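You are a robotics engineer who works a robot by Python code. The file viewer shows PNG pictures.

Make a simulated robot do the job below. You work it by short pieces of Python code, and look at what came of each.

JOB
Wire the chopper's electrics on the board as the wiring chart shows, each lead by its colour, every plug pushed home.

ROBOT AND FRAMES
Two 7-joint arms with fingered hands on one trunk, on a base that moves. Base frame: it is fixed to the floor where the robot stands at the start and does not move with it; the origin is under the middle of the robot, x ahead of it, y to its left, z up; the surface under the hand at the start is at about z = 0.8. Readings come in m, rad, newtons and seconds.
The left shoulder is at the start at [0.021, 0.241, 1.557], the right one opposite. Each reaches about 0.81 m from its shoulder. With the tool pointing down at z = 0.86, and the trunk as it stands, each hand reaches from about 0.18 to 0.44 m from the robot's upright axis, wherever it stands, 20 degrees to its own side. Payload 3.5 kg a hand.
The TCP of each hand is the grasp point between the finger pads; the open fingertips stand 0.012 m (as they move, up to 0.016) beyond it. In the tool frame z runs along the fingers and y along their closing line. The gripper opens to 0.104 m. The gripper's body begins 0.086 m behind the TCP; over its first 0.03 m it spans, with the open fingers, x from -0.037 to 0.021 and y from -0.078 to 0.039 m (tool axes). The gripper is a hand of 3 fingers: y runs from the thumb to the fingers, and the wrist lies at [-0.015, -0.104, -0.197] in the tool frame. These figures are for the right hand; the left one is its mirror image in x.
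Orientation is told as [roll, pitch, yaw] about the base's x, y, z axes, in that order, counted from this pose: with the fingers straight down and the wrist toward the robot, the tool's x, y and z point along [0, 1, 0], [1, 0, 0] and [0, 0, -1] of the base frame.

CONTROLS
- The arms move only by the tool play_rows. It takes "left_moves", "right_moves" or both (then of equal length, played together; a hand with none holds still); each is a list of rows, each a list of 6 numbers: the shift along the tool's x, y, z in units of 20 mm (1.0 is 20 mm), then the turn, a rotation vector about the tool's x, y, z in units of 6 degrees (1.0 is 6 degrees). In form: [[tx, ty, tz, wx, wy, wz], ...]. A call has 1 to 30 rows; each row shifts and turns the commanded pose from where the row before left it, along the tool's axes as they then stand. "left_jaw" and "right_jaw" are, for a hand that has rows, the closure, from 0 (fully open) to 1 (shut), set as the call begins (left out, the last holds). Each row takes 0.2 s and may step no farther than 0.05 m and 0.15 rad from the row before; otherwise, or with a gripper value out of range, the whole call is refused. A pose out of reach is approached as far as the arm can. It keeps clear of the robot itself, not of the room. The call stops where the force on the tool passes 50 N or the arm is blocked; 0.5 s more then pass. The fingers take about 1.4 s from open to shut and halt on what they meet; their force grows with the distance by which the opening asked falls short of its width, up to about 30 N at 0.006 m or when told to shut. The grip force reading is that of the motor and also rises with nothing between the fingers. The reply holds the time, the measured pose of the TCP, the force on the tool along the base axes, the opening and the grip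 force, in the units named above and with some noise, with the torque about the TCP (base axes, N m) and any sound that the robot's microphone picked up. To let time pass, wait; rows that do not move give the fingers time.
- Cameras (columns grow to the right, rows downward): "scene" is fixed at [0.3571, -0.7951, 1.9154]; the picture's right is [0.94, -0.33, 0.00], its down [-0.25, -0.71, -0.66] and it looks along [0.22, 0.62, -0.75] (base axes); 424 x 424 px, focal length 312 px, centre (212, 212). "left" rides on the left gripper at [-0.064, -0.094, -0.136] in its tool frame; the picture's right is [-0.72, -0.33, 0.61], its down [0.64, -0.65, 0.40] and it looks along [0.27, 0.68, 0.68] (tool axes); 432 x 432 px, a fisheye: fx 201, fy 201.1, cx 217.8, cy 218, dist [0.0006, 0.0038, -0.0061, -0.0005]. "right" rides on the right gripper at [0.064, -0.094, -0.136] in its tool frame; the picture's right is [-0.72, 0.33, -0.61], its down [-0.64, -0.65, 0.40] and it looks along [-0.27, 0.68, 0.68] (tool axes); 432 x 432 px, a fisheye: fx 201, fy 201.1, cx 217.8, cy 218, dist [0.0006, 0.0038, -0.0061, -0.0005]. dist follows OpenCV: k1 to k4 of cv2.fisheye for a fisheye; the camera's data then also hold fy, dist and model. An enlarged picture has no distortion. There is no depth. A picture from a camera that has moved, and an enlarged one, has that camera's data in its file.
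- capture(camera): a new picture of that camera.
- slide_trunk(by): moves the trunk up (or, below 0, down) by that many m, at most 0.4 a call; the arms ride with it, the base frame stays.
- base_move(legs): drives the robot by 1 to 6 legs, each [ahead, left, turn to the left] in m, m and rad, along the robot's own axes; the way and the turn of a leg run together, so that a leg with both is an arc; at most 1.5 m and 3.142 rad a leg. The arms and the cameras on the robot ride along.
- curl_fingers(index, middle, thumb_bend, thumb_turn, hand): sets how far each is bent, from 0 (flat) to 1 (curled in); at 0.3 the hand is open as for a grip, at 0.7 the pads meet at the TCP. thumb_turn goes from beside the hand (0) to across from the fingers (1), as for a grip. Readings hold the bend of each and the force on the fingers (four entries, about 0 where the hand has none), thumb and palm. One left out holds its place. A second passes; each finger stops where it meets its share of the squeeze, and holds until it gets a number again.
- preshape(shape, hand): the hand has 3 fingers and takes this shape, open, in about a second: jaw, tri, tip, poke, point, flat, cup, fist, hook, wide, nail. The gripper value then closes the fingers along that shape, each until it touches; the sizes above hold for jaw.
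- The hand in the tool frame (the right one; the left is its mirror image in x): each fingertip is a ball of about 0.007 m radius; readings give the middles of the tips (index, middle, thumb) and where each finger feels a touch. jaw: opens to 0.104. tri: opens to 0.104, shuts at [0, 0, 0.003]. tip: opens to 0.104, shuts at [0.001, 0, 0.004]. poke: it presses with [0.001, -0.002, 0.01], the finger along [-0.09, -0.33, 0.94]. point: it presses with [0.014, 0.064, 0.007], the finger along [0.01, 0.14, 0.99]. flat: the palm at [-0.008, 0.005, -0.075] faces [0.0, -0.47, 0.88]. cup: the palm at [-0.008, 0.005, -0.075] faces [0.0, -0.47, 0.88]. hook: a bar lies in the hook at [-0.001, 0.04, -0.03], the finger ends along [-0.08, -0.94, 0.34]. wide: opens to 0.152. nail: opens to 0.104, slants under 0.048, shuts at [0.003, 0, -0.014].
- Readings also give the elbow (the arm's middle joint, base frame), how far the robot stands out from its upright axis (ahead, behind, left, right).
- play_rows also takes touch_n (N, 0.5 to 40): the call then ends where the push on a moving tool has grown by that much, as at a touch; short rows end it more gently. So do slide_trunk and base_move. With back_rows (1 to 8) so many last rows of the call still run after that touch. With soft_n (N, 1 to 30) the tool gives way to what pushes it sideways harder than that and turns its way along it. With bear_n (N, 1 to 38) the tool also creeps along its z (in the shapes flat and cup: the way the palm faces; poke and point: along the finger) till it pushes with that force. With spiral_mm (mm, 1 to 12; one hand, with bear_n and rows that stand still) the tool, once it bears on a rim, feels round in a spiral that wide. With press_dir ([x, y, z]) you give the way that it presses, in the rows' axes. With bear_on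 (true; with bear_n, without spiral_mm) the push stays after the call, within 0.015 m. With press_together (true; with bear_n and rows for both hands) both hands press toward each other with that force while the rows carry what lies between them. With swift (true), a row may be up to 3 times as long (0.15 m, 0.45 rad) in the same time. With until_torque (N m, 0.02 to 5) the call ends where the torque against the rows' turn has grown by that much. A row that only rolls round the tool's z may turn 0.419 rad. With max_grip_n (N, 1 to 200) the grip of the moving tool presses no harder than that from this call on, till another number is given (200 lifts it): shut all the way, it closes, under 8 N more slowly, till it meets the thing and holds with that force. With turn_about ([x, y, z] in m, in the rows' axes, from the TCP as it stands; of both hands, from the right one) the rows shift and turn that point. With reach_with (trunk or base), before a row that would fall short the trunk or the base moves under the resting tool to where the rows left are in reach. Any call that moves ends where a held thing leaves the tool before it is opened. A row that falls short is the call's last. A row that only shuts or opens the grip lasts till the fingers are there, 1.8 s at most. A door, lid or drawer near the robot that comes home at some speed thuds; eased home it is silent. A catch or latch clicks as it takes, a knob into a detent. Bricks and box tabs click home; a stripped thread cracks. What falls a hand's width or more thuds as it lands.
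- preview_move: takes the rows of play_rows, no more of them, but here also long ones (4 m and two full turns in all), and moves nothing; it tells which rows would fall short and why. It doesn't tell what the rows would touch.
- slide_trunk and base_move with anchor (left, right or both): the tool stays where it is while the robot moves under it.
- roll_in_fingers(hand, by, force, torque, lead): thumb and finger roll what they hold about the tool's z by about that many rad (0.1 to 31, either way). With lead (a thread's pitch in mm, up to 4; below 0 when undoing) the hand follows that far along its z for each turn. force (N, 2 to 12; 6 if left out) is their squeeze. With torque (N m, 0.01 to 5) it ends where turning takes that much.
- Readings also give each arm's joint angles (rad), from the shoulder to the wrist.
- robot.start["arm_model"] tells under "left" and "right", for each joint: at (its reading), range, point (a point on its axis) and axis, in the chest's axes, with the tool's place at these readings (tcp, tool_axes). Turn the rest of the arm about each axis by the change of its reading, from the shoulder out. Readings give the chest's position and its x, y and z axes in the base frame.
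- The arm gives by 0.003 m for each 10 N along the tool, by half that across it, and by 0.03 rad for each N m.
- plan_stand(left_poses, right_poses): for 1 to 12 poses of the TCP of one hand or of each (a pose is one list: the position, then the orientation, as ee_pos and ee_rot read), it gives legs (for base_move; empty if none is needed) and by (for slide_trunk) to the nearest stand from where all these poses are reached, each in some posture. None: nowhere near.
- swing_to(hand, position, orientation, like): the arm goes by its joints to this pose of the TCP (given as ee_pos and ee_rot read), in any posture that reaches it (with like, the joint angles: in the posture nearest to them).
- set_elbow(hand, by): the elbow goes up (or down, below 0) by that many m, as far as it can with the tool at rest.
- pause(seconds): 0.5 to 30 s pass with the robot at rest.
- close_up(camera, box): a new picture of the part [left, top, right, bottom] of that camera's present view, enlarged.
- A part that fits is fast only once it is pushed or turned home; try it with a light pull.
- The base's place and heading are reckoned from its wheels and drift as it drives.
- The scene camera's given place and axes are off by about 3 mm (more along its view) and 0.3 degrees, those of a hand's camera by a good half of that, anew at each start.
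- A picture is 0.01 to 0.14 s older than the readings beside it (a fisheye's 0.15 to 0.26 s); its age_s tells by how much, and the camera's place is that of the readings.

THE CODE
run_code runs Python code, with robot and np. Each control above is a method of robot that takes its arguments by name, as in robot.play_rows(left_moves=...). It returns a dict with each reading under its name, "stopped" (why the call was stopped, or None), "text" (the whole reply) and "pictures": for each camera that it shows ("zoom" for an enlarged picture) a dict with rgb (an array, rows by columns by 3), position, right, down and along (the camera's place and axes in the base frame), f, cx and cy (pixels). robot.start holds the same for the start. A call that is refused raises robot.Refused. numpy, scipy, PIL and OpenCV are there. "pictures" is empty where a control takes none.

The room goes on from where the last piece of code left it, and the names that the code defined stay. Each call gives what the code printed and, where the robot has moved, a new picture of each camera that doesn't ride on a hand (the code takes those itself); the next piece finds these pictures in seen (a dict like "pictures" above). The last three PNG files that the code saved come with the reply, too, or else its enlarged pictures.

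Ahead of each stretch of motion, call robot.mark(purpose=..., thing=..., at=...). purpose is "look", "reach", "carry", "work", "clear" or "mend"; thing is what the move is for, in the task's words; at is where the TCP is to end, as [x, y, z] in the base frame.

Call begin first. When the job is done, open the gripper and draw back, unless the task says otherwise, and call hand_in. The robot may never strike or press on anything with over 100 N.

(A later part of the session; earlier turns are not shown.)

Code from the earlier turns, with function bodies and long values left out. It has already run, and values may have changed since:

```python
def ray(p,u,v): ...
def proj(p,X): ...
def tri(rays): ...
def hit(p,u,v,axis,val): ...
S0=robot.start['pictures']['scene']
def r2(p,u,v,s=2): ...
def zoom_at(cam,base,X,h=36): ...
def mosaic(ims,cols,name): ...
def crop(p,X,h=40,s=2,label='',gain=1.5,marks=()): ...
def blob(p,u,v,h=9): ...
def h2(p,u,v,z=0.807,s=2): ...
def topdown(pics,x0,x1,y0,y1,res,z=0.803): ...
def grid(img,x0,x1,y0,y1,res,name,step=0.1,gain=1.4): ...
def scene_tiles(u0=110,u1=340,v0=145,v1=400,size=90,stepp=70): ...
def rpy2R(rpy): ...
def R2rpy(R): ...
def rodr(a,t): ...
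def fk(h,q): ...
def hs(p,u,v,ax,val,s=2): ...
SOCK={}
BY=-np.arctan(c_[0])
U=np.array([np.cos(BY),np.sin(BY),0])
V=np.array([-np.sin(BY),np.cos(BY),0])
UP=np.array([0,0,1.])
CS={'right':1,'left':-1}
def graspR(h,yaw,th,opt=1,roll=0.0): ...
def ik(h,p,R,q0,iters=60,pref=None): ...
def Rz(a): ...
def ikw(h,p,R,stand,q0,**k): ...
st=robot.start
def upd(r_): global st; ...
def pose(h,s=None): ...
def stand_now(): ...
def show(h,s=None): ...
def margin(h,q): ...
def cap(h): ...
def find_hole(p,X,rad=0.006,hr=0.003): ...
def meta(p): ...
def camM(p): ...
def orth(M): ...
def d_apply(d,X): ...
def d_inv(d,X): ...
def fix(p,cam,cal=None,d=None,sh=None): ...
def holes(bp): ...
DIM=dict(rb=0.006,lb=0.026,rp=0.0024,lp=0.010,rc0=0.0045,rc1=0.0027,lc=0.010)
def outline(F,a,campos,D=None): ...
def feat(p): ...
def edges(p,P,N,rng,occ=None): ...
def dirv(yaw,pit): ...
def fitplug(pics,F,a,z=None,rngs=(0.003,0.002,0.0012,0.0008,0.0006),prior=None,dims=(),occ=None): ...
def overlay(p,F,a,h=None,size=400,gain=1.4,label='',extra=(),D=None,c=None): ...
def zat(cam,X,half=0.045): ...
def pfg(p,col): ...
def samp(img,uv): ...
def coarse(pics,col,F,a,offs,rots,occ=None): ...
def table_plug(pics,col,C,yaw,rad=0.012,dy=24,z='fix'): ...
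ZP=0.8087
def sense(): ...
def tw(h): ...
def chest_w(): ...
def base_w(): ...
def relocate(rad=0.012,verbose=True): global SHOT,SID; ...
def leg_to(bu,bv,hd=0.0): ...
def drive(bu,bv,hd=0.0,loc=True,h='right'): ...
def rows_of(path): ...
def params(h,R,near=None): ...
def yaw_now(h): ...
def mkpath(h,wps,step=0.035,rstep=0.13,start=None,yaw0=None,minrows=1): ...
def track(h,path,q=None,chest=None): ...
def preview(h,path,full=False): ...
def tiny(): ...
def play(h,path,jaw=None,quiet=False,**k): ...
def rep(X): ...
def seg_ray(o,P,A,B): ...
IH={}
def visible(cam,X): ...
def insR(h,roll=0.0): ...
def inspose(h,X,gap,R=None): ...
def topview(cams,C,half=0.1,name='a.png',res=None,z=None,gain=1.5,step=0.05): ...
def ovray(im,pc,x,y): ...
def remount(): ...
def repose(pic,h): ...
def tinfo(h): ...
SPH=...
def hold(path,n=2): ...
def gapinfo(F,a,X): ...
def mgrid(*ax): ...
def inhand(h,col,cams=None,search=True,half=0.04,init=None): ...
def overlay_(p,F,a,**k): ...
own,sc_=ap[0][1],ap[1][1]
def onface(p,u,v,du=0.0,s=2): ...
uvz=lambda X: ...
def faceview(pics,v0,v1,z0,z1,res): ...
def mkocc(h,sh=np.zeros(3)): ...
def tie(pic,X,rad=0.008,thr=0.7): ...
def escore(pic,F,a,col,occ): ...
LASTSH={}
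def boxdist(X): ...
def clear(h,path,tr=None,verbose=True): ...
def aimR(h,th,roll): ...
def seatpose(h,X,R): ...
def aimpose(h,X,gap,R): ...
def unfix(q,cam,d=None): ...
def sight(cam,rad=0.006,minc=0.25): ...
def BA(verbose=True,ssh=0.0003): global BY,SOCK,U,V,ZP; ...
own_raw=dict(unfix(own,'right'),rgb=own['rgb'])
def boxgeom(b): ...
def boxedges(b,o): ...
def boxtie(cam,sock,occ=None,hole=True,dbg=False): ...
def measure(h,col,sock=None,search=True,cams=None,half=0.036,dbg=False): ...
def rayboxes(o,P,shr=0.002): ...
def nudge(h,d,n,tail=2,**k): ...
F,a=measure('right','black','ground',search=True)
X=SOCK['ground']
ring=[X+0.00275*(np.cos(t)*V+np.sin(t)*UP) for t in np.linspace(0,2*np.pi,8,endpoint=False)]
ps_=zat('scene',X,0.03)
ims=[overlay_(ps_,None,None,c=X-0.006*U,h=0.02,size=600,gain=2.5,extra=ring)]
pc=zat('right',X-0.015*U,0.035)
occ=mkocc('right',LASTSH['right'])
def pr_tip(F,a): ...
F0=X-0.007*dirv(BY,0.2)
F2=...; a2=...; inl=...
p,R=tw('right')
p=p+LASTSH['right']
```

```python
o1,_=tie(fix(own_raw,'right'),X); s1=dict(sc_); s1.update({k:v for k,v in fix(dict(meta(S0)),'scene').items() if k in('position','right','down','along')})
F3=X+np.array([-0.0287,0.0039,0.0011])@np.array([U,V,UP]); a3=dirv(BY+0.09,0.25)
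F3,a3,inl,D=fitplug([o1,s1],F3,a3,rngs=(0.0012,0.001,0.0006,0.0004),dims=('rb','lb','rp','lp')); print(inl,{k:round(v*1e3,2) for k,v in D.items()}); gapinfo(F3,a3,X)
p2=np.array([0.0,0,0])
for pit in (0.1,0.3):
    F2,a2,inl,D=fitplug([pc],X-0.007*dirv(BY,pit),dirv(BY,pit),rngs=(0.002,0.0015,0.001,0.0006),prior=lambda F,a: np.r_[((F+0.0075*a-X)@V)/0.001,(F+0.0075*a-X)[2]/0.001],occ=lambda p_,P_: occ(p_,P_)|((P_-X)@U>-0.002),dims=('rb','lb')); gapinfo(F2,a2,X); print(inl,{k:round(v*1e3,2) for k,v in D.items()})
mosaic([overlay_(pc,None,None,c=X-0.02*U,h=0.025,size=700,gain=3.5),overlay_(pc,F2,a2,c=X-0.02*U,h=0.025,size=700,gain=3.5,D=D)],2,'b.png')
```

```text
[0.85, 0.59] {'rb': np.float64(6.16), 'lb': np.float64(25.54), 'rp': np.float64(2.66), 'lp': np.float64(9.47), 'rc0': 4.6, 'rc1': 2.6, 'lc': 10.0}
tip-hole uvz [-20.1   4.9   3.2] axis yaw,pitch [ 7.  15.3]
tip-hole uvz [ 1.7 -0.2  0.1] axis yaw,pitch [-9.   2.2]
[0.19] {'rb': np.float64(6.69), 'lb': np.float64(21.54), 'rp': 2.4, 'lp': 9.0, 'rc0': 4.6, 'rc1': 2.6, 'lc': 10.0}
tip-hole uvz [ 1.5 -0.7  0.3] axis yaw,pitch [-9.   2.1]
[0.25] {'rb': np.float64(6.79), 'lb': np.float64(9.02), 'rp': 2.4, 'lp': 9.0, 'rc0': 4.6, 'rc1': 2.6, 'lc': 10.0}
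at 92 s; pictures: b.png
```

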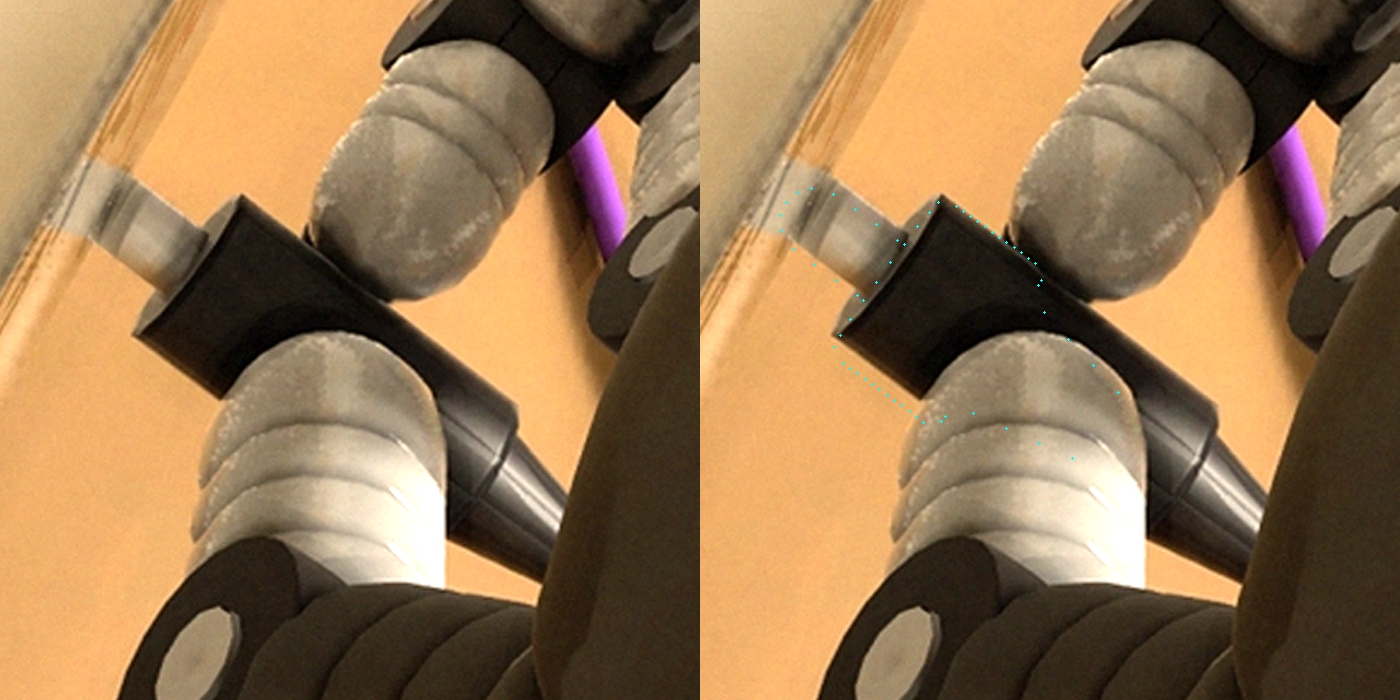

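```python
DIM.update(rb=0.0062,lb=0.0257,rp=0.00265,lp=0.0095)
def peek(h,sock,size=500,hh=0.025,du=0.016,gain=2.5):
    X=SOCK[sock]; sh,_=boxtie(h,sock,mkocc(h)); LASTSH[h]=sh; pc=zat(h,X-du*U,0.035); pc['position']=pc['position']+sh
    p,R=tw(h); p=p+sh; ft=np.array(st[h+'_fingertips']); print('   pinch uvz',np.round((uvz(p+R@(ft[0]+ft[2])/2)-uvz(X))*1e3,1),'shift',np.round(sh*1e3,1))
    ring=[X+0.003*(np.cos(t)*V+np.sin(t)*UP) for t in (0,np.pi/2,np.pi,1.5*np.pi)]
    return overlay_(pc,None,None,c=X-du*U,h=hh,size=size,gain=gain,extra=ring)
ims=[peek('right','ground')]
nudge('right',0.0035*UP,4,jaw=1.0,max_grip_n=10); ims.append(peek('right','ground')); mosaic(ims,2,'a.png')
```

```text
pinch uvz [-20.6   0.    4. ] shift [0.2 0.4 1.4]
t 93.1 stopped None | pos [ 0.71   -0.3254  0.8515] rot [ 0.363 -0.066 -1.486] F [-0.6, -1.0, -0.2] w 0.004 grip 9.9 [8.5, 0.0, 0.0, 0.0, 8.5, 0.0]
   right joints allow a turn about the tool's z of: [1.047, -3.491]
   err mm [ 0.3 -0.1  0.7] deg [ 0.   -0.14  0.11] q [0.569, 0.134, -0.375, 1.14, -0.492, -1.471, 1.984]
   tips [0.0023, 0.0089, -0.0119] [0.0034, -0.0121, -0.0152] touch [[-0.0015, 0.0044, -0.007], None, [-0.0008, -0.0089, -0.0064]] forces [8.5, 0.0, 0.0, 0.0, 8.5, 0.0] mean [-0.57, 0.38, -0.41]
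   pinch uvz [-20.7  -0.1   6.6] shift [-0.1  0.6  0.5]
at 93 s; pictures: scene, a.png
```

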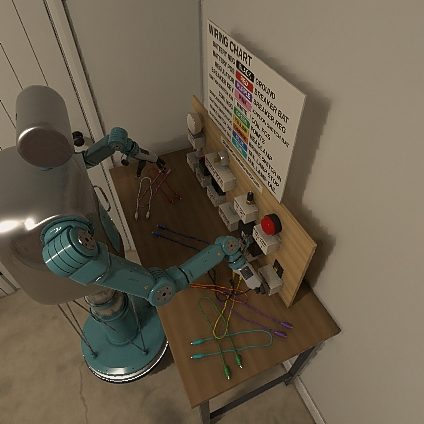

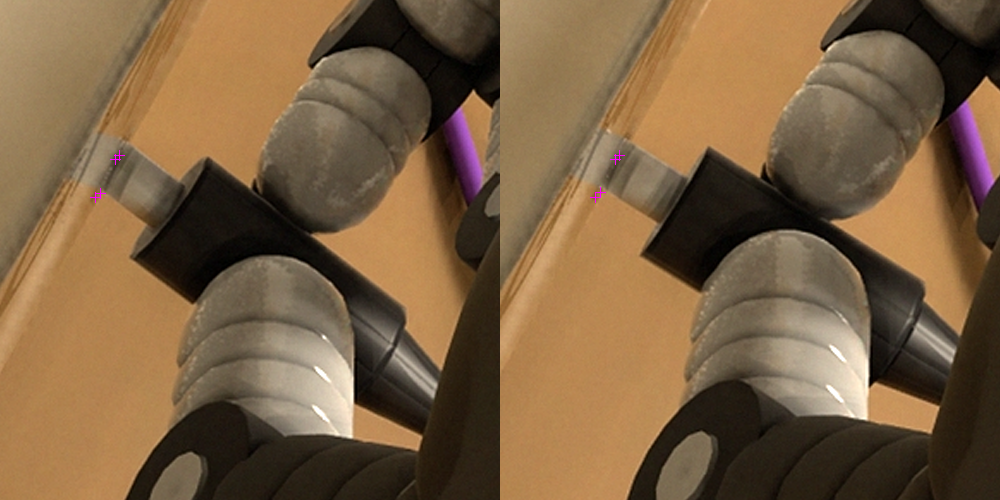

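```python
p,R=tw('right'); p=p+LASTSH['right']
for du in (0,0.005,0.009): c=p+du*U+R@SPH[-1,:3]; print(du,uvz(c),round(boxdist(c)-0.015,4))
ims=[ims[-1]]
nudge('right',0.005*U+0.0005*UP,6,touch_n=9.0); ims.append(peek('right','ground')); mosaic(ims,2,'a.png')
```

```text
0 [ 0.6904 -0.2631  1.0078] 0.0016
0.005 [ 0.6954 -0.2631  1.0078] -0.0
0.009 [ 0.6994 -0.2631  1.0078] -0.0003
t 94.9 stopped None | pos [ 0.714  -0.3272  0.8526] rot [ 0.362 -0.066 -1.486] F [-1.3, -0.4, -0.4] w 0.0041 grip 10.4 [8.4, 0.0, 0.1, 0.0, 8.3, 0.0]
   right joints allow a turn about the tool's z of: [0.873, -3.491]
   err mm [-0.1 -0.2 -2.7] deg [-0.01  0.16 -0.09] q [0.59, 0.131, -0.374, 1.107, -0.492, -1.459, 1.986]
   tips [0.0023, 0.0089, -0.0119] [0.0023, -0.0126, -0.0146] touch [[-0.0013, 0.0042, -0.0074], None, [-0.0008, -0.0078, -0.0079]] forces [8.4, 0.0, 0.1, 0.0, 8.3, 0.0] mean [-3.12, -0.2, 0.33]
   pinch uvz [-16.8  -1.2   5.7] shift [-0.7 -0.6  2.2]
at 95 s; pictures: scene, a.png
```

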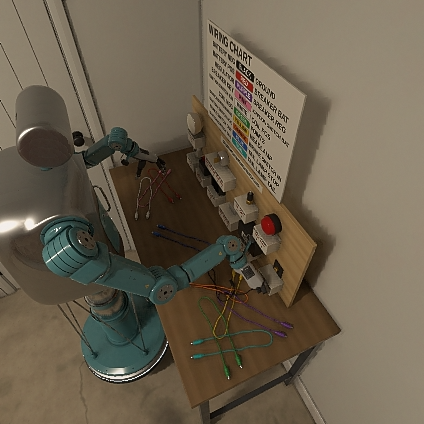

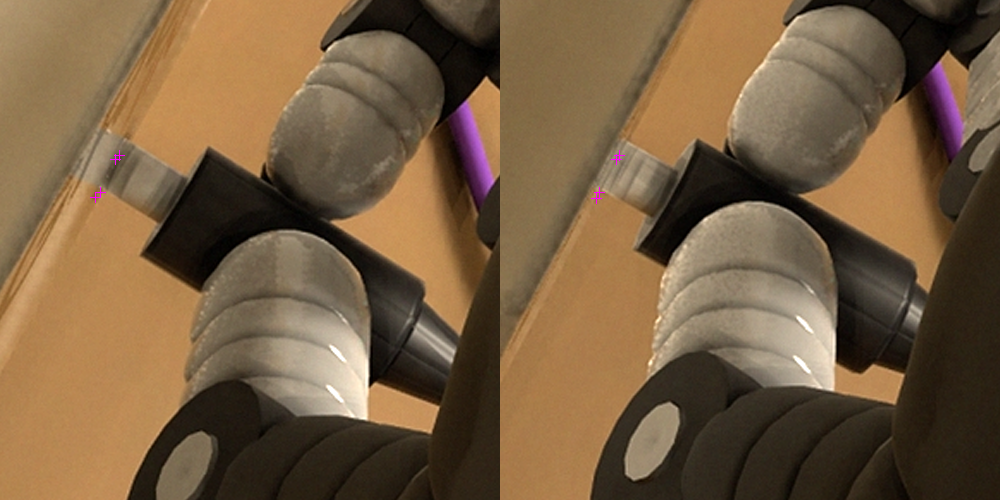

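```python
p,R=tw('right'); ft=np.array(st['right_fingertips']); piv=p+R@((ft[0]+ft[2])/2+[0,0,0.006])
R2=rodr(U,np.radians(-2.5))@R; p2=piv+0.002*UP+0.0012*V+R2@R.T@(p-piv)
play('right',hold(mkpath('right',[(p2,R2,BY)],minrows=2),2),jaw=1.0,max_grip_n=15); tinfo('right'); ims=[peek('right','ground')]
nudge('right',0.0065*U,1,tail=2); ims.append(peek('right','ground')); mosaic(ims,2,'a.png')
```

```text
t 96.0 stopped None | pos [ 0.7148 -0.3259  0.855 ] rot [ 0.363 -0.113 -1.479] F [-2.9, -0.1, -0.9] w 0.0033 grip 15.5 [13.3, 0.0, 0.1, 0.0, 12.6, 0.0]
   right joints allow a turn about the tool's z of: [0.873, -3.491]
   err mm [-0.1 -1.2  1.5] deg [-0.13  0.02  0.51] q [0.593, 0.122, -0.398, 1.096, -0.529, -1.47, 1.995]
   tips [0.003, 0.0084, -0.0116] [0.0028, -0.0124, -0.0144] touch [[0.0002, 0.0036, -0.0079], None, [-0.0008, -0.0081, -0.0074]] forces [13.3, 0.0, 0.1, 0.0, 12.6, 0.0] mean [-2.59, -1.13, -0.47]
   pinch uvz [-15.8   0.    8. ] shift [-0.2  0.3  1.1]
t 96.8 stopped None | pos [ 0.7195 -0.3257  0.8552] rot [ 0.362 -0.112 -1.479] F [-3.6, -2.0, -0.1] w 0.0029 grip 14.4 [14.7, 0.1, 0.1, 0.1, 12.8, 0.0]
   right joints allow a turn about the tool's z of: [0.698, -3.491]
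   err mm [ 0.2  1.  -0.1] deg [ 0.05 -0.03 -0.2 ] q [0.618, 0.115, -0.398, 1.052, -0.531, -1.454, 2.0]
   tips [0.0036, 0.0081, -0.0131] [0.0028, -0.0124, -0.0144] touch [[-0.0009, 0.0037, -0.0076], None, [-0.0007, -0.0082, -0.0068]] forces [14.7, 0.1, 0.1, 0.1, 12.8, 0.0] mean [-5.78, -1.29, 0.49]
   pinch uvz [-10.4   0.1   8.7] shift [-1.5 -0.9  1.1]
at 97 s; pictures: scene, a.png
```

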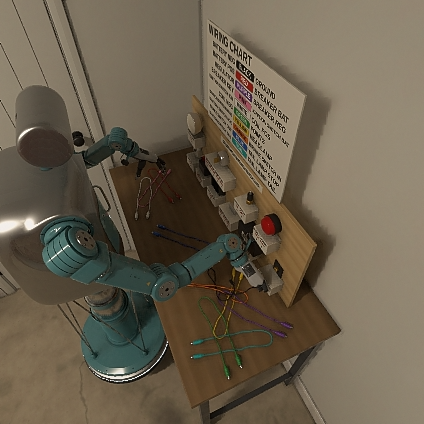

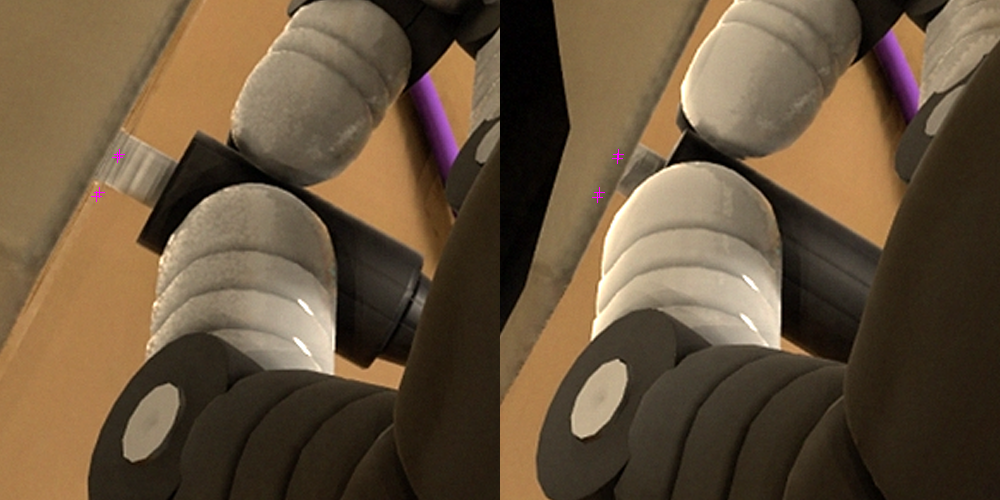

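```python
ims=[ims[-1]]
p,R=tw('right'); play('right',[(p,R),(p,R),(p-0.001*U,R),(p-0.002*U,R),(p-0.0035*U,R),(p-0.005*U,R),(p-0.005*U,R),(p-0.005*U,R)],jaw=1.0,max_grip_n=1); tinfo('right')
ims.append(peek('right','ground')); mosaic(ims,2,'a.png')
```

```text
t 98.7 stopped None | pos [ 0.7183 -0.3258  0.8564] rot [ 0.365 -0.111 -1.479] F [0.2, -1.0, 3.6] w 0.0034 grip 0.2 [1.6, 0.0, 0.0, 0.0, 1.9, 0.0]
   right joints allow a turn about the tool's z of: [0.873, -3.491]
   err mm [1.6 0.7 2.6] deg [ 0.08 -0.13  0.18] q [0.602, 0.12, -0.396, 1.087, -0.531, -1.464, 1.993]
   tips [0.0033, 0.0057, -0.014] [0.003, -0.011, -0.0154] touch [[-0.0001, 0.0001, -0.0085], None, [-0.0005, -0.0054, -0.008]] forces [1.6, 0.0, 0.0, 0.0, 1.9, 0.0] mean [0.86, -0.55, 2.78]
   pinch uvz [-13.   2.  12.] shift [-0.4 -0.1  1. ]
at 99 s; pictures: scene, a.png
```

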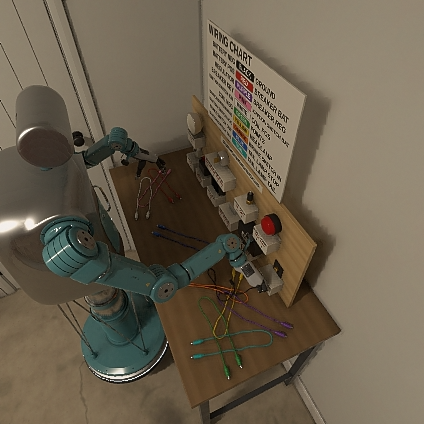

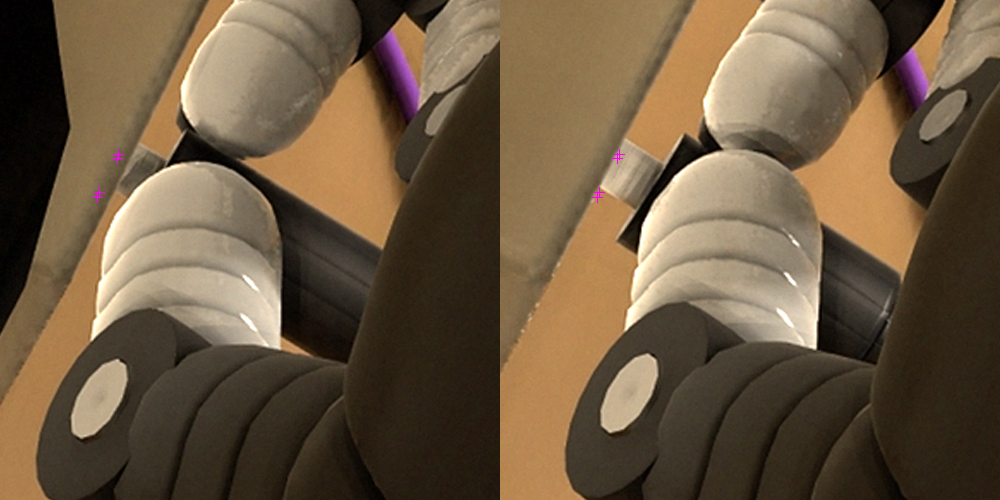

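```python
p,R=tw('right'); ft=np.array(st['right_fingertips']); pin=p+LASTSH['right']+R@(ft[0]+ft[2])/2
tgt=X-0.038*U+0.0015*UP; d=tgt-pin-0.002*UP*0; print(uvz(d))
R2=rodr(V,np.radians(-6))@R; piv=p+R@(ft[0]+ft[2])/2
def about(p,R,piv,R2,d): return piv+d+R2@R.T@(p-piv)
path=[(p,R),(p,R)]+mkpath('right',[(about(p,R,piv,R2,d),R2,BY)],minrows=4)[1:]
play('right',hold(path,2),jaw=0.79,max_grip_n=12); tinfo('right')
ims=[peek('right','ground',hh=0.03,du=0.022,size=600),overlay_(zat('scene',X-0.02*U),X-0.005*U,U,h=0.03,size=600,gain=2)]; mosaic(ims,2,'a.png')
```

```text
[-0.025  -0.002  -0.0106]
t 101.1 stopped None | pos [ 0.6929 -0.3289  0.845 ] rot [ 0.468 -0.111 -1.491] F [0.7, 0.0, 0.2] w 0.0218 grip 0.0 [0.0, 0.0, 0.1, 0.0, 0.0, 0.0]
   right joints allow a turn about the tool's z of: [1.745, -6.283]
   err mm [-0.2  0.7 -2.2] deg [ 0.25  0.13 -0.01] q [0.456, 0.159, -0.4, 1.25, -0.579, -1.428, 2.087]
   tips [0.0029, 0.0181, -0.0137] [0.0033, -0.0183, -0.015] touch None forces [0.0, 0.0, 0.1, 0.0, 0.0, 0.0] mean [0.51, 0.65, 0.15]
   pinch uvz [-38.5  -2.3  -1.4] shift [-0.9 -0.5  0.3]
at 101 s; pictures: scene, a.png
```

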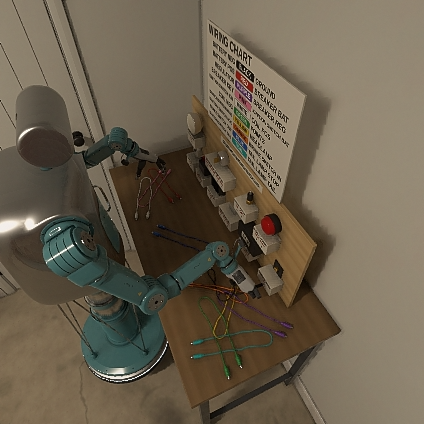

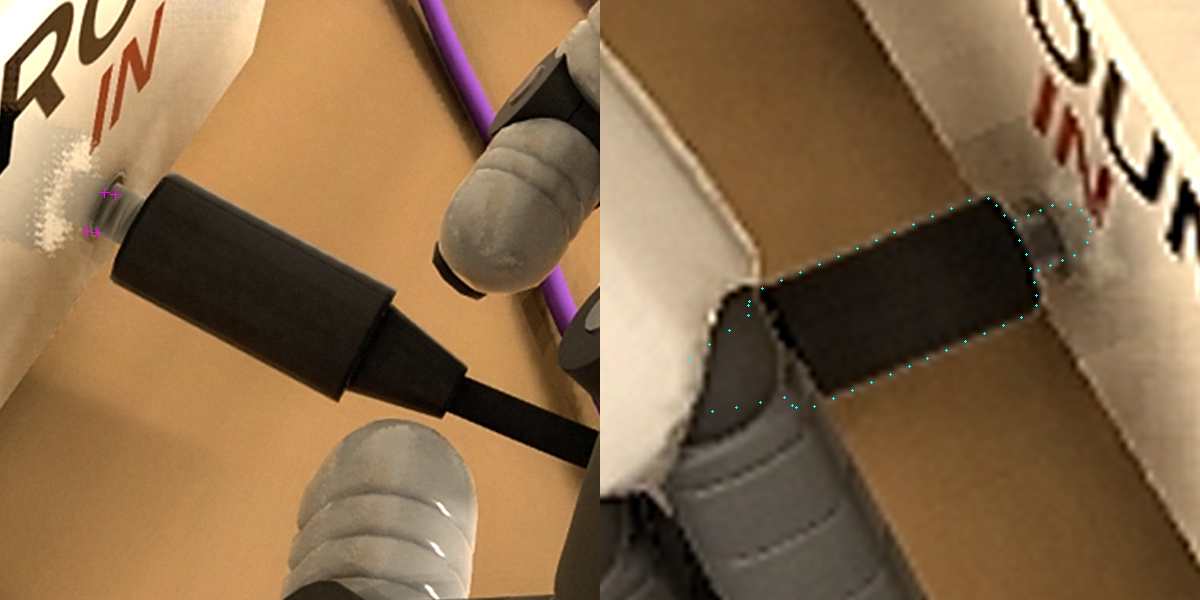

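```python
nudge('right',0.0015*V+0.002*UP,2,tail=2,jaw=1.0,max_grip_n=10); ims=[peek('right','ground',hh=0.03,du=0.022)]
p,R=tw('right'); play('right',hold([(p+0.0012*i*U,R) for i in range(11)],2),touch_n=16); tinfo('right')
ims.append(peek('right','ground',hh=0.03,du=0.022)); ims.append(overlay_(zat('scene',X-0.02*U),X,U,h=0.03,size=500,gain=2)); mosaic(ims,3,'a.png')
```

```text
t 102.4 stopped None | pos [ 0.6936 -0.328   0.8481] rot [ 0.468 -0.109 -1.491] F [-1.9, -0.5, -0.3] w 0.0037 grip 4.6 [3.5, 0.0, 0.0, 0.1, 1.7, 0.0]
   right joints allow a turn about the tool's z of: [1.92, -6.283]
   err mm [-0.8 -0.4  0.8] deg [-0.12 -0.03 -0.08] q [0.456, 0.155, -0.4, 1.257, -0.581, -1.435, 2.084]
   tips [0.0043, 0.0074, -0.0137] [0.003, -0.0107, -0.016] touch [[0.006, 0.0026, -0.0083], None, [0.0018, -0.0045, -0.0116]] forces [3.5, 0.0, 0.0, 0.1, 1.7, 0.0] mean [-0.92, -0.22, 0.19]
   pinch uvz [-38.3   1.3   2.6] shift [-0.2  0.4  0.9]
t 104.7 stopped stopped in row 9 (right hand): the force on the tool changed by as much as was asked; the commanded pose now lies on the row's line, as far along as the tool got | pos [ 0.6932 -0.33    0.8457] rot [ 0.466 -0.111 -1.497] F [-4.2, -0.7, 2.0] w 0.0018 grip 9.6 [13.8, 0.0, 0.1, 0.0, 9.1, 0.0]
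   right joints allow a turn about the tool's z of: [1.745, -6.283] / stopped in row 9 (right hand): the force on the tool changed by as much as was asked; the commanded pose now lies on the row's line, as far along as the tool got
   err mm [-12.3  -1.8  -1.3] deg [ 0.    0.22 -0.32] q [0.461, 0.152, -0.394, 1.241, -0.585, -1.431, 2.087]
   tips [0.0034, 0.0061, -0.0139] [0.0022, -0.0112, -0.0154] touch [[0.0073, 0.0026, -0.0076], None, [0.0055, -0.0071, -0.0084]] forces [13.8, 0.0, 0.1, 0.0, 9.1, 0.0] mean None
   pinch uvz [-38.3   0.7   0.5] shift [ 0.8 -0.1  0.7]
at 105 s; pictures: scene, a.png
```

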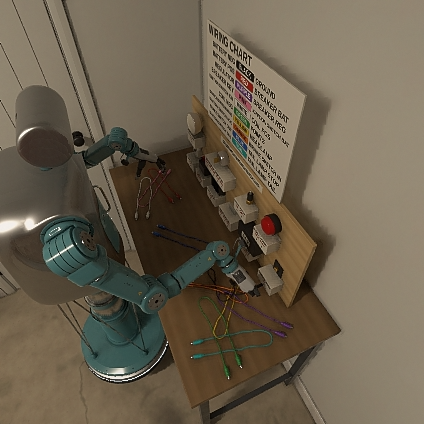

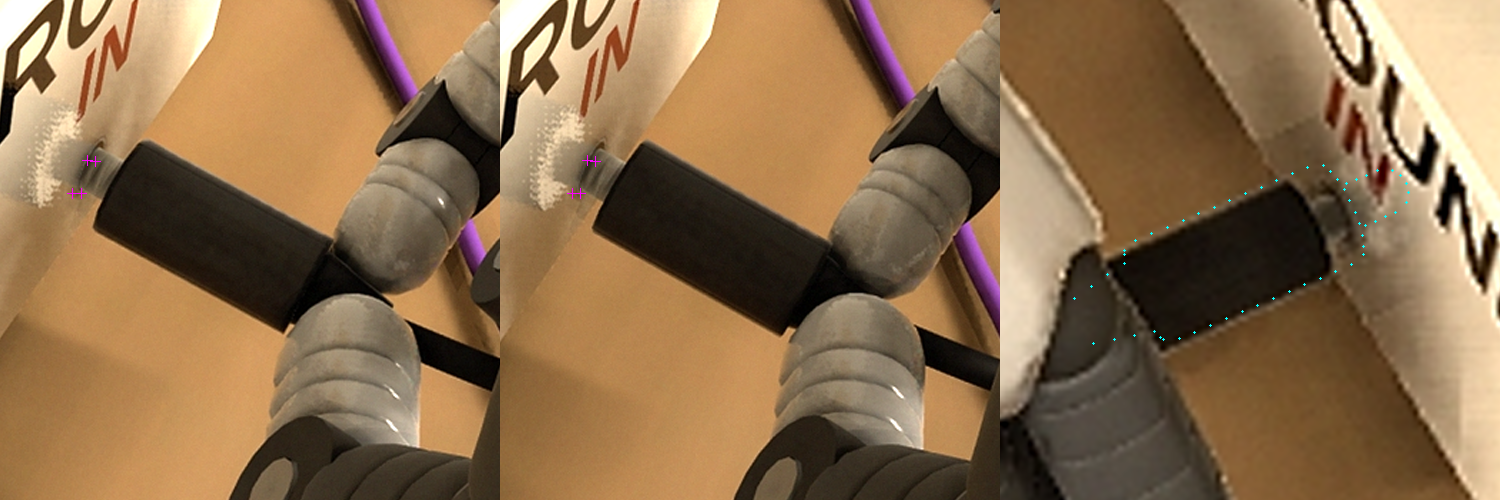

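```python
def touches(h,sock):
    p,R=tw(h); p=p+LASTSH.get(h,0); tc=st.get(h+'_touch') or []
    print('   touch uvz',[np.round((uvz(p+R@np.array(t))-uvz(SOCK[sock]))*1e3,1).tolist() for t in tc if t], 'F uvz',np.round(np.array(st.get(h+'_mean force') or st[h+'_ft_force'])@np.array([U,V,UP]).T,1),'torque',st[h+'_wrist_torque'])
touches('right','ground')
nudge('right',0.0035*UP-0.001*U,3,tail=2,jaw=1.0,max_grip_n=5); touches('right','ground')
p,R=tw('right'); pd=[float(x) for x in R.T@U]
upd(robot.play_rows(right_moves=[[0]*6]*8,bear_n=16,press_dir=pd,soft_n=1.0,right_jaw=1.0,max_grip_n=12)); sense(); show('right'); tinfo('right')
ims=[peek('right','ground',hh=0.03,du=0.022),overlay_(zat('scene',X-0.02*U),X,U,h=0.03,size=500,gain=2)]; touches('right','ground'); mosaic(ims,2,'a.png')
```

```text
touch uvz [[-31.1, -4.9, -3.3], [-33.0, 4.7, -4.4]] F uvz [-4.2 -0.4  2. ] torque [0.02, -0.06, -0.03]
t 105.9 stopped None | pos [ 0.6925 -0.3287  0.8498] rot [ 0.464 -0.111 -1.497] F [-4.8, -1.5, -0.7] w 0.0014 grip 4.9 [8.9, 0.0, 0.0, 0.0, 5.1, 0.0]
   right joints allow a turn about the tool's z of: [1.92, -6.283]
   err mm [ 1.6 -0.   1.5] deg [ 0.01  0.06 -0.1 ] q [0.476, 0.192, -0.457, 1.265, -0.527, -1.475, 2.112]
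   tips [0.0042, 0.0075, -0.0128] [0.0022, -0.0112, -0.0154] touch [[0.0071, 0.0027, -0.0068], None, [0.0044, -0.0054, -0.0088]] forces [8.9, 0.0, 0.0, 0.0, 5.1, 0.0] mean [-3.9, -0.93, -1.15]
   touch uvz [[-30.4, -5.2, 0.9], [-33.6, 2.9, 0.6]] F uvz [-4.  -0.6 -1.2] torque [0.03, 0.0, 0.0]
t 107.7 stopped None | pos [ 0.6969 -0.3301  0.8506] rot [ 0.474 -0.112 -1.502] F [-16.7, -3.3, -0.4] w 0.001 grip 11.5 [27.3, 0.0, 0.1, 0.0, 13.2, 0.1]
   right joints allow a turn about the tool's z of: [1.571, -6.283] / heard: snap
   tips [0.0061, 0.007, -0.0118] [0.0028, -0.0119, -0.0153] touch [[0.0088, 0.0032, -0.0067], None, [0.0068, -0.0068, -0.008]] forces [27.3, 0.0, 0.1, 0.0, 13.2, 0.1] mean [-11.71, -2.52, -0.2]
   pinch uvz [-33.7  -1.4   4.1] shift [-0.7  0.7  1. ]
   touch uvz [[-26.7, -7.6, 0.6], [-29.0, 2.4, -0.3]] F uvz [-11.9  -1.6  -0.2] torque [0.07, -0.16, -0.02]
at 108 s; pictures: scene, a.png
```

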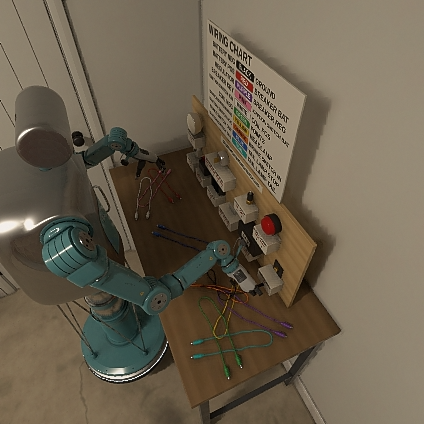

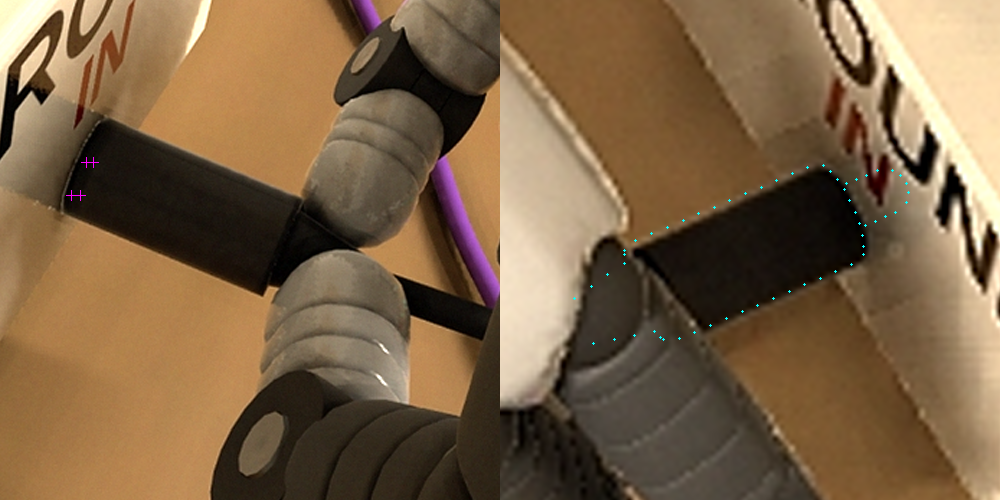

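```python
robot.mark(purpose='work',thing='black plug in GROUND, light pull',at=rep(tw('right')[0]-0.005*U))
nudge('right',-0.005*U,4,tail=2,jaw=1.0,max_grip_n=5); im=peek('right','ground',hh=0.03,du=0.022); touches('right','ground'); im.save('b.png')
topview(['scene','right'],[0.60,-0.25],0.11)
```

```text
t 109.4 stopped None | pos [ 0.6979 -0.3288  0.851 ] rot [ 0.475 -0.109 -1.496] F [-2.3, -2.4, 0.1] w 0.0006 grip 3.5 [5.7, 0.0, 0.0, 0.0, 3.7, 0.0]
   right joints allow a turn about the tool's z of: [1.745, -6.283]
   err mm [4.9 1.7 0.5] deg [0.01 0.08 0.45] q [0.483, 0.19, -0.452, 1.251, -0.534, -1.457, 2.115]
   tips [0.0044, 0.0053, -0.0119] [0.0019, -0.0128, -0.0144] touch [[0.0059, 0.0023, -0.0074], None, [0.0042, -0.0061, -0.0097]] forces [5.7, 0.0, 0.0, 0.0, 3.7, 0.0] mean [-1.79, -1.15, -0.23]
   pinch uvz [-33.6   0.7   4.2] shift [0.4 0.4 1.8]
   touch uvz [[-28.5, -5.8, 1.1], [-31.0, 2.7, 1.4]] F uvz [-1.9 -1.  -0.2] torque [0.02, -0.02, 0.01]
at 109 s; pictures: scene, b.png, a.png
```

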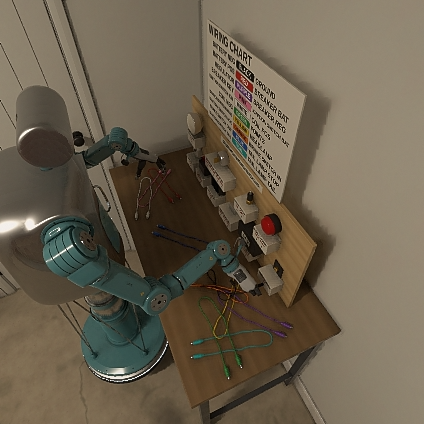

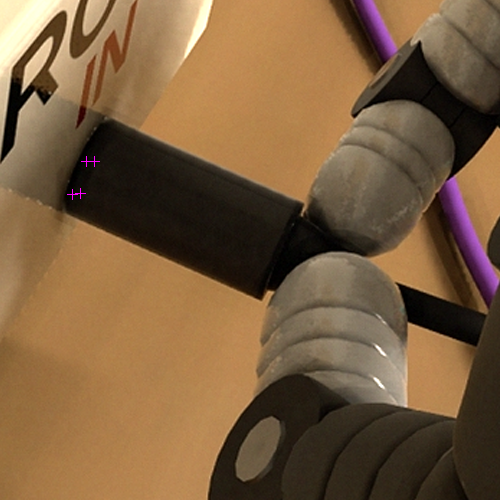

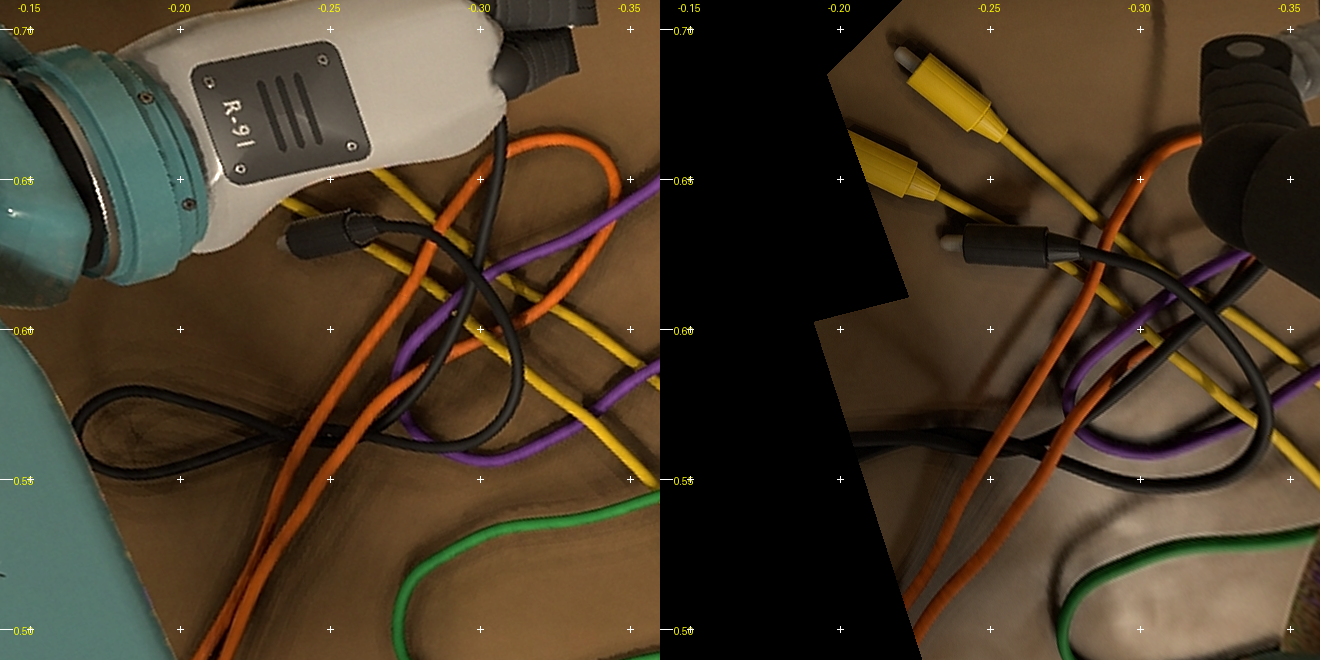

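```python
def free_plug(cams,col,C,yaw,pits=(-25,-15,-8,0,8),rad=0.010,dy=16,name='a.png',sock=None):
    """full pose of a loose plug whose barrel centre is near C (xy)"""
    pics=[]
    for c in cams:
        if visible(c,np.r_[C[:2],ZP]):
            pics.append((c,zat(c,np.r_[C[:2],ZP+0.004])))
    best=(-9,); g=np.arange(-rad,rad+1e-9,0.0015)
    for pit in np.radians(pits):
        z0=ZP+0.013*abs(np.sin(pit)); a=dirv(yaw,pit); F=np.r_[C[:2],z0]+0.013*a
        offs=mgrid(g,g,[0,0.002,0.004] if len(pics)>1 else [0])
        F,a,sc=coarse([p_ for c,p_ in pics],col,F,a,offs,[dirv(yaw+np.radians(d),pit) for d in np.arange(-dy,dy+1,4)])
        if sc>best[0]: best=(sc,F,a)
    sc,F,a=best
    F,a,inl,D=fitplug([p_ for c,p_ in pics],F,a,z=ZP if len(pics)==1 and len(pits)==1 else None,rngs=(0.0012,0.001,0.0007,0.0006))
    print('plug',col,[c for c,_ in pics],round(sc,2),inl,'F',F,'yaw %.1f pitch %.1f'%(np.degrees(np.arctan2(a[1],a[0])),np.degrees(np.arcsin(a[2]))),'rear z %.4f'%(F-0.026*a)[2])
    if name: mosaic([overlay_(p_,F,a,size=400,label=c,h=0.04) for c,p_ in pics],len(pics),name)
    return F,a
F,a=free_plug(('scene','right'),'black',[0.629,-0.252],np.radians(95))
```

```text
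plug black ['scene', 'right'] 0.46 [0.57, 0.24] F [ 0.628  -0.242   0.8089] yaw 95.2 pitch -24.7 rear z 0.8198
at 109 s; pictures: a.png
```

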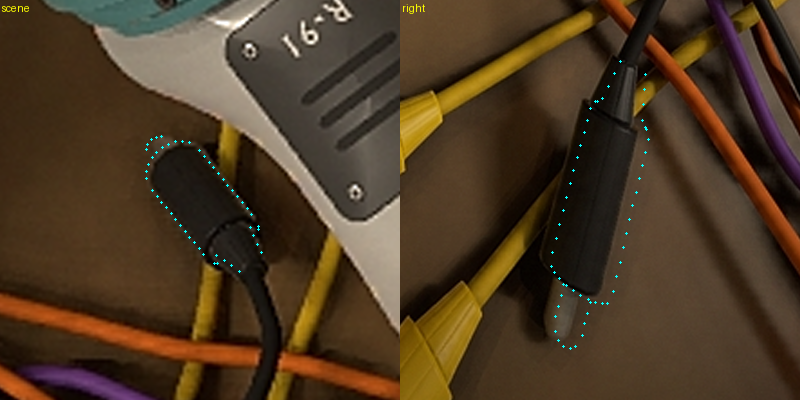

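```python
nudge('right',-0.004*U,3,tail=1); touches('right','ground')
def plugR(h,a,th):
    yw=np.arctan2(a[1],a[0]); return graspR(h,yw,th+np.arcsin(a[2]))
PINN={'right':np.array([0.0027,-0.0012,-0.014]),'left':np.array([-0.0027,-0.0012,-0.014])}
TH=np.radians(30); a=dirv(np.radians(95),np.radians(-22)); F=np.array([0.629,-0.242,0.8085]); G=F-0.017*a
Rg=plugR('right',a,TH); pg=G+0.001*UP-Rg@PINN['right']
p,R=tw('right'); robot.mark(purpose='reach',thing='black lead, other plug',at=rep(pg))
path=mkpath('right',[(p+0.02*UP-0.006*U,R,BY),(pg+[0.008,-0.02,0.05],graspR('right',np.radians(65),np.radians(15)),np.radians(65)),(pg+[0,0,0.022],Rg,np.radians(95))],step=0.02)
path=hold([path[0]]+path,3); clear('right',path); preview('right',path)
play('right',path,jaw=0.78)
F,a=free_plug(('scene','right'),'black',(F-0.013*a)[:2],np.radians(95),pits=(-28,-22,-16,-10),rad=0.006,dy=8)
```

```text
t 110.4 stopped None | pos [ 0.6946 -0.33    0.8508] rot [ 0.473 -0.109 -1.496] F [0.9, -0.2, 0.3] w 0.0002 grip 3.4 [3.4, 0.0, 0.1, 0.0, 2.8, 0.0]
   right joints allow a turn about the tool's z of: [1.92, -6.283]
   err mm [ 1.6 -0.5  0.1] deg [ 0.08 -0.04  0.05] q [0.471, 0.194, -0.45, 1.271, -0.532, -1.464, 2.112]
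   tips [0.0048, 0.0063, -0.0122] [0.0032, -0.0117, -0.0134] touch [[0.0075, 0.0015, -0.006], None, [0.0069, -0.0071, -0.0076]] forces [3.4, 0.0, 0.1, 0.0, 2.8, 0.0] mean None
   touch uvz [[-28.9, -5.7, 0.6], [-30.2, 3.0, 0.8]] F uvz [ 0.9 -0.3  0.3] torque [0.02, -0.01, 0.05]
clear {'table': 0.03, 'board': 0.031, 'cam': 0.028, 'wall': 0.785, 'knob': 0.738, 'ik': 0.0, 'margin': 0.485} end q [ 0.37  0.61 -0.61  1.56  0.44 -0.87  0.61]
preview 19 rows: every row is in reach
right fingertips at the last pose, as now bent (base frame): [[0.639, -0.254, 0.838], [0.632, -0.273, 0.878], [0.621, -0.258, 0.839]]
t 114.9 stopped None | pos [ 0.6326 -0.255   0.8253] rot [ 0.14  -0.001  0.09 ] F [0.6, -0.3, -0.2] w 0.0223 grip 0.0 [0.0, 0.0, 0.0, 0.1, 0.0, 0.0]
   right joints allow a turn about the tool's z of: [2.269, -0.524]
   err mm [-0.3  1.5  1. ] deg [-0.01 -0.19 -0.08] q [0.459, 0.703, -0.794, 1.576, 0.454, -0.819, 0.764]
plug black ['scene', 'right'] 0.3 [0.27, 0.64] F [ 0.6296 -0.2418  0.8061] yaw 92.4 pitch -24.6 rear z 0.8170
at 115 s; pictures: scene, a.png
```

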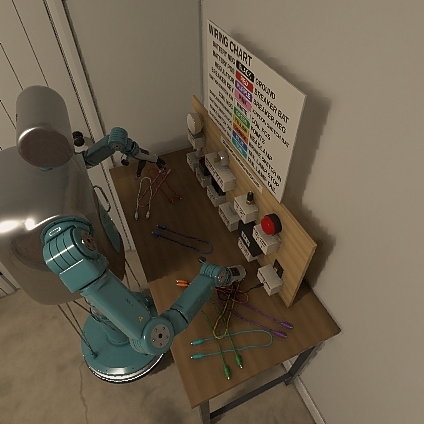

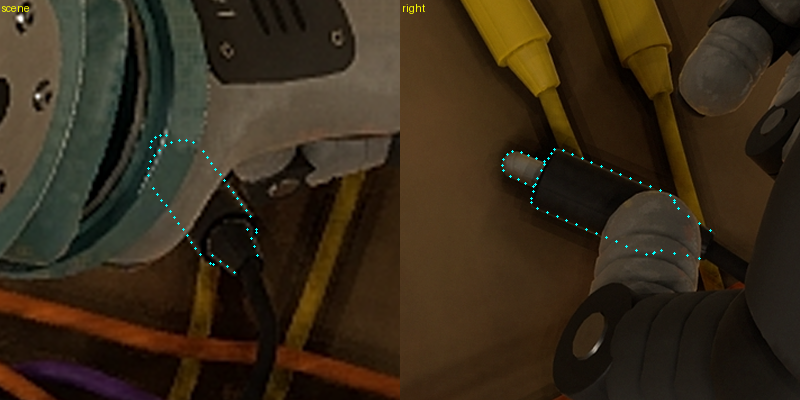

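```python
a=dirv(np.radians(93),np.radians(-22)); F=np.array([0.6296,-0.2418,0.8068]); G=F-0.018*a
Rg=plugR('right',a,TH); pg=G+0.0005*UP-Rg@PINN['right']
play('right',hold(mkpath('right',[(pg,Rg,np.radians(93))],step=0.008),2))
p,R=tw('right'); ft=np.array(st['right_fingertips']); print('pinch-G',(p+R@(ft[0]+ft[2])/2-G)*1e3)
im0=overlay_(zat('right',G,0.035),F,a,h=0.03,size=400,gain=2)
play('right',[(p,R)]*4,jaw=1.0,max_grip_n=5); tinfo('right')
p,R=tw('right'); IH['right']=(R.T@(F-p),R.T@a); im0.save('b.png')
F,a=measure('right','black')
```

```text
t 116.4 stopped None | pos [ 0.6337 -0.2605  0.7994] rot [ 0.139 -0.002  0.058] F [0.4, 0.4, 0.4] w 0.0223 grip 0.0 [0.1, 0.1, 0.1, 0.0, 0.0, 0.1]
   right joints allow a turn about the tool's z of: [2.094, -0.349]
   err mm [-1.  -1.6 -0.7] deg [-0.03 -0.08  0.09] q [0.436, 0.661, -0.791, 1.491, 0.407, -0.764, 0.782]
pinch-G [-0.1882 -2.5439 -0.1147]
t 117.9 stopped None | pos [ 0.6337 -0.2606  0.7995] rot [ 0.139 -0.002  0.058] F [0.4, -0.8, 0.4] w 0.0068 grip 4.6 [5.6, 0.0, 0.0, 0.0, 5.8, 0.0]
   right joints allow a turn about the tool's z of: [2.094, -0.349]
   err mm [ 0.1 -0.   0. ] deg [ 0.01 -0.02  0.02] q [0.436, 0.661, -0.791, 1.491, 0.407, -0.763, 0.78]
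   tips [0.0035, 0.0086, -0.0136] [0.0031, -0.0144, -0.0153] touch [[0.0029, 0.0043, -0.0126], None, [0.0025, -0.0078, -0.0139]] forces [5.6, 0.0, 0.0, 0.0, 5.8, 0.0] mean [-0.01, 0.01, 0.14]
  plug ['right'] [47] shift [0. 0. 0.] 0 tip(tool) [29.7 -3.9 -1.4] own-only [29.5 -3.2 -0.5] tilt 29.2 side -0.1 front 18.9
at 118 s; pictures: scene, b.png, a.png
```

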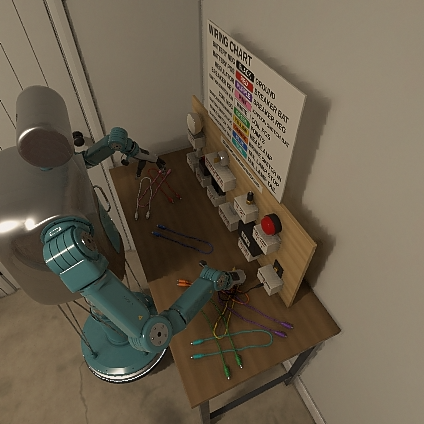

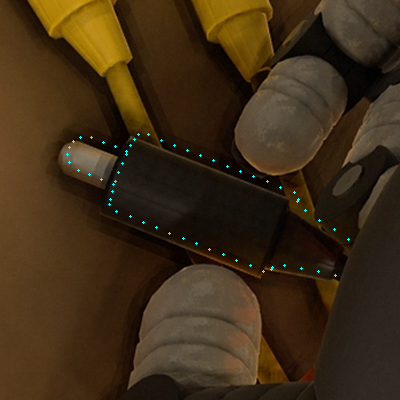

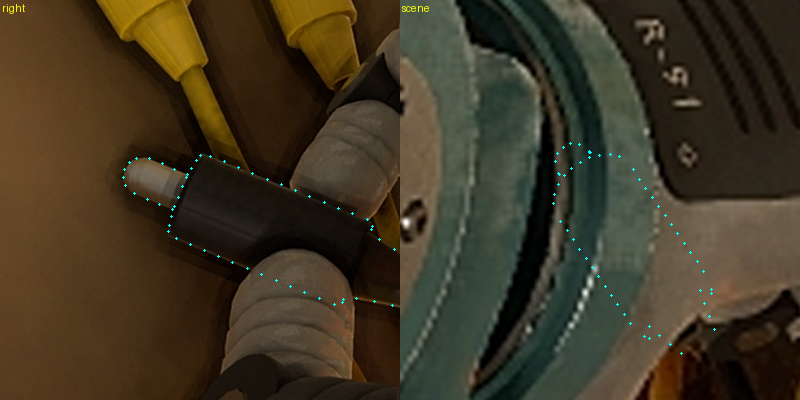

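```python
def bestR(h,sock,mincl=0.004,rolls=None,pref=0.0):
    """hand tilt and roll that align the plug best while the camera housing keeps clear when seated"""
    X=SOCK[sock]; at=IH[h][1]; th0=np.degrees(np.arctan2(at[2],abs(at[0]))); best=None
    for ro in (rolls if rolls is not None else np.arange(-16,17,2)):
        for th in np.arange(np.floor(th0),th0+30,1.0):
            R=aimR(h,np.radians(th),np.radians(ro)*CS[h]); p,_=seatpose(h,X,R)
            cl=min(boxdist(p+du*U+R@(s[:3]*[CS[h],1,1]))-s[3] for s in SPH[[1,2,5,6,-1]] for du in (0,0.003))
            if cl>=mincl:
                cost=abs(np.degrees((R@at)[2]))+0.15*abs(ro-pref)
                if best is None or cost<best[0]: best=(cost,R,th,ro,cl)
                break
    print('  hand tilt %.0f roll %.0f clearance %.4f plug pitch %.1f'%(best[2],best[3],best[4],np.degrees((best[1]@at)[2]))); return best[1]
LASTSH['right']=np.zeros(3); Ri=bestR('right','neg'); pi,_=aimpose('right',SOCK['neg'],0.012,Ri)
p,R=tw('right'); robot.mark(purpose='carry',thing='black lead to BATTERY NEG',at=rep(pi))
path=hold(mkpath('right',[(p+0.016*UP,R,np.radians(93)),(pi-0.025*U-0.015*V+0.003*UP,graspR('right',np.radians(25),np.radians(27)),np.radians(25)),(pi,Ri,BY)],step=0.012),3)
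clear('right',path); preview('right',path)
play('right',path); tinfo('right')
if not st['stopped']: F,a=measure('right','black','neg')
```

```text
hand tilt 29 roll 0 clearance 0.0139 plug pitch -0.2
clear {'table': 0.006, 'board': 0.035, 'cam': 0.036, 'wall': 0.66, 'knob': 0.648, 'ik': 0.0, 'margin': 0.269} end q [ 0.48 -0.13 -0.43  1.15 -0.73 -1.48  2.22]
preview 18 rows: every row is in reach
right fingertips at the last pose, as now bent (base frame): [[0.677, -0.196, 0.858], [0.647, -0.186, 0.887], [0.674, -0.173, 0.86]]
t 121.7 stopped None | pos [ 0.6806 -0.1857  0.846 ] rot [ 0.504  0.    -1.497] F [0.5, 0.5, -0.2] w 0.0063 grip 3.0 [3.5, 0.0, 0.1, 0.0, 3.3, 0.0]
   right joints allow a turn about the tool's z of: [1.571, -6.283]
   err mm [1.4 2.6 1. ] deg [-0.05  0.19 -0.12] q [0.546, -0.024, -0.627, 1.148, -0.541, -1.564, 2.32]
   tips [0.0023, 0.0099, -0.0128] [0.0021, -0.0124, -0.0151] touch [[0.0018, 0.0052, -0.0122], None, [0.0025, -0.0086, -0.0129]] forces [3.5, 0.0, 0.1, 0.0, 3.3, 0.0] mean [0.22, -0.17, 0.0]
  plug ['right', 'scene'] [57, 30] shift [-0.4  0.1 -0.2] 2 tip(tool) [28.9 -5.1  1. ] own-only [28.8 -5.4  0.1] tilt 24.9 side -7.6 front 20.4
tip-hole uvz [-10.2   3.7  -1.8] axis yaw,pitch [7.4 3.9]
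at 122 s; pictures: scene, a.png
```

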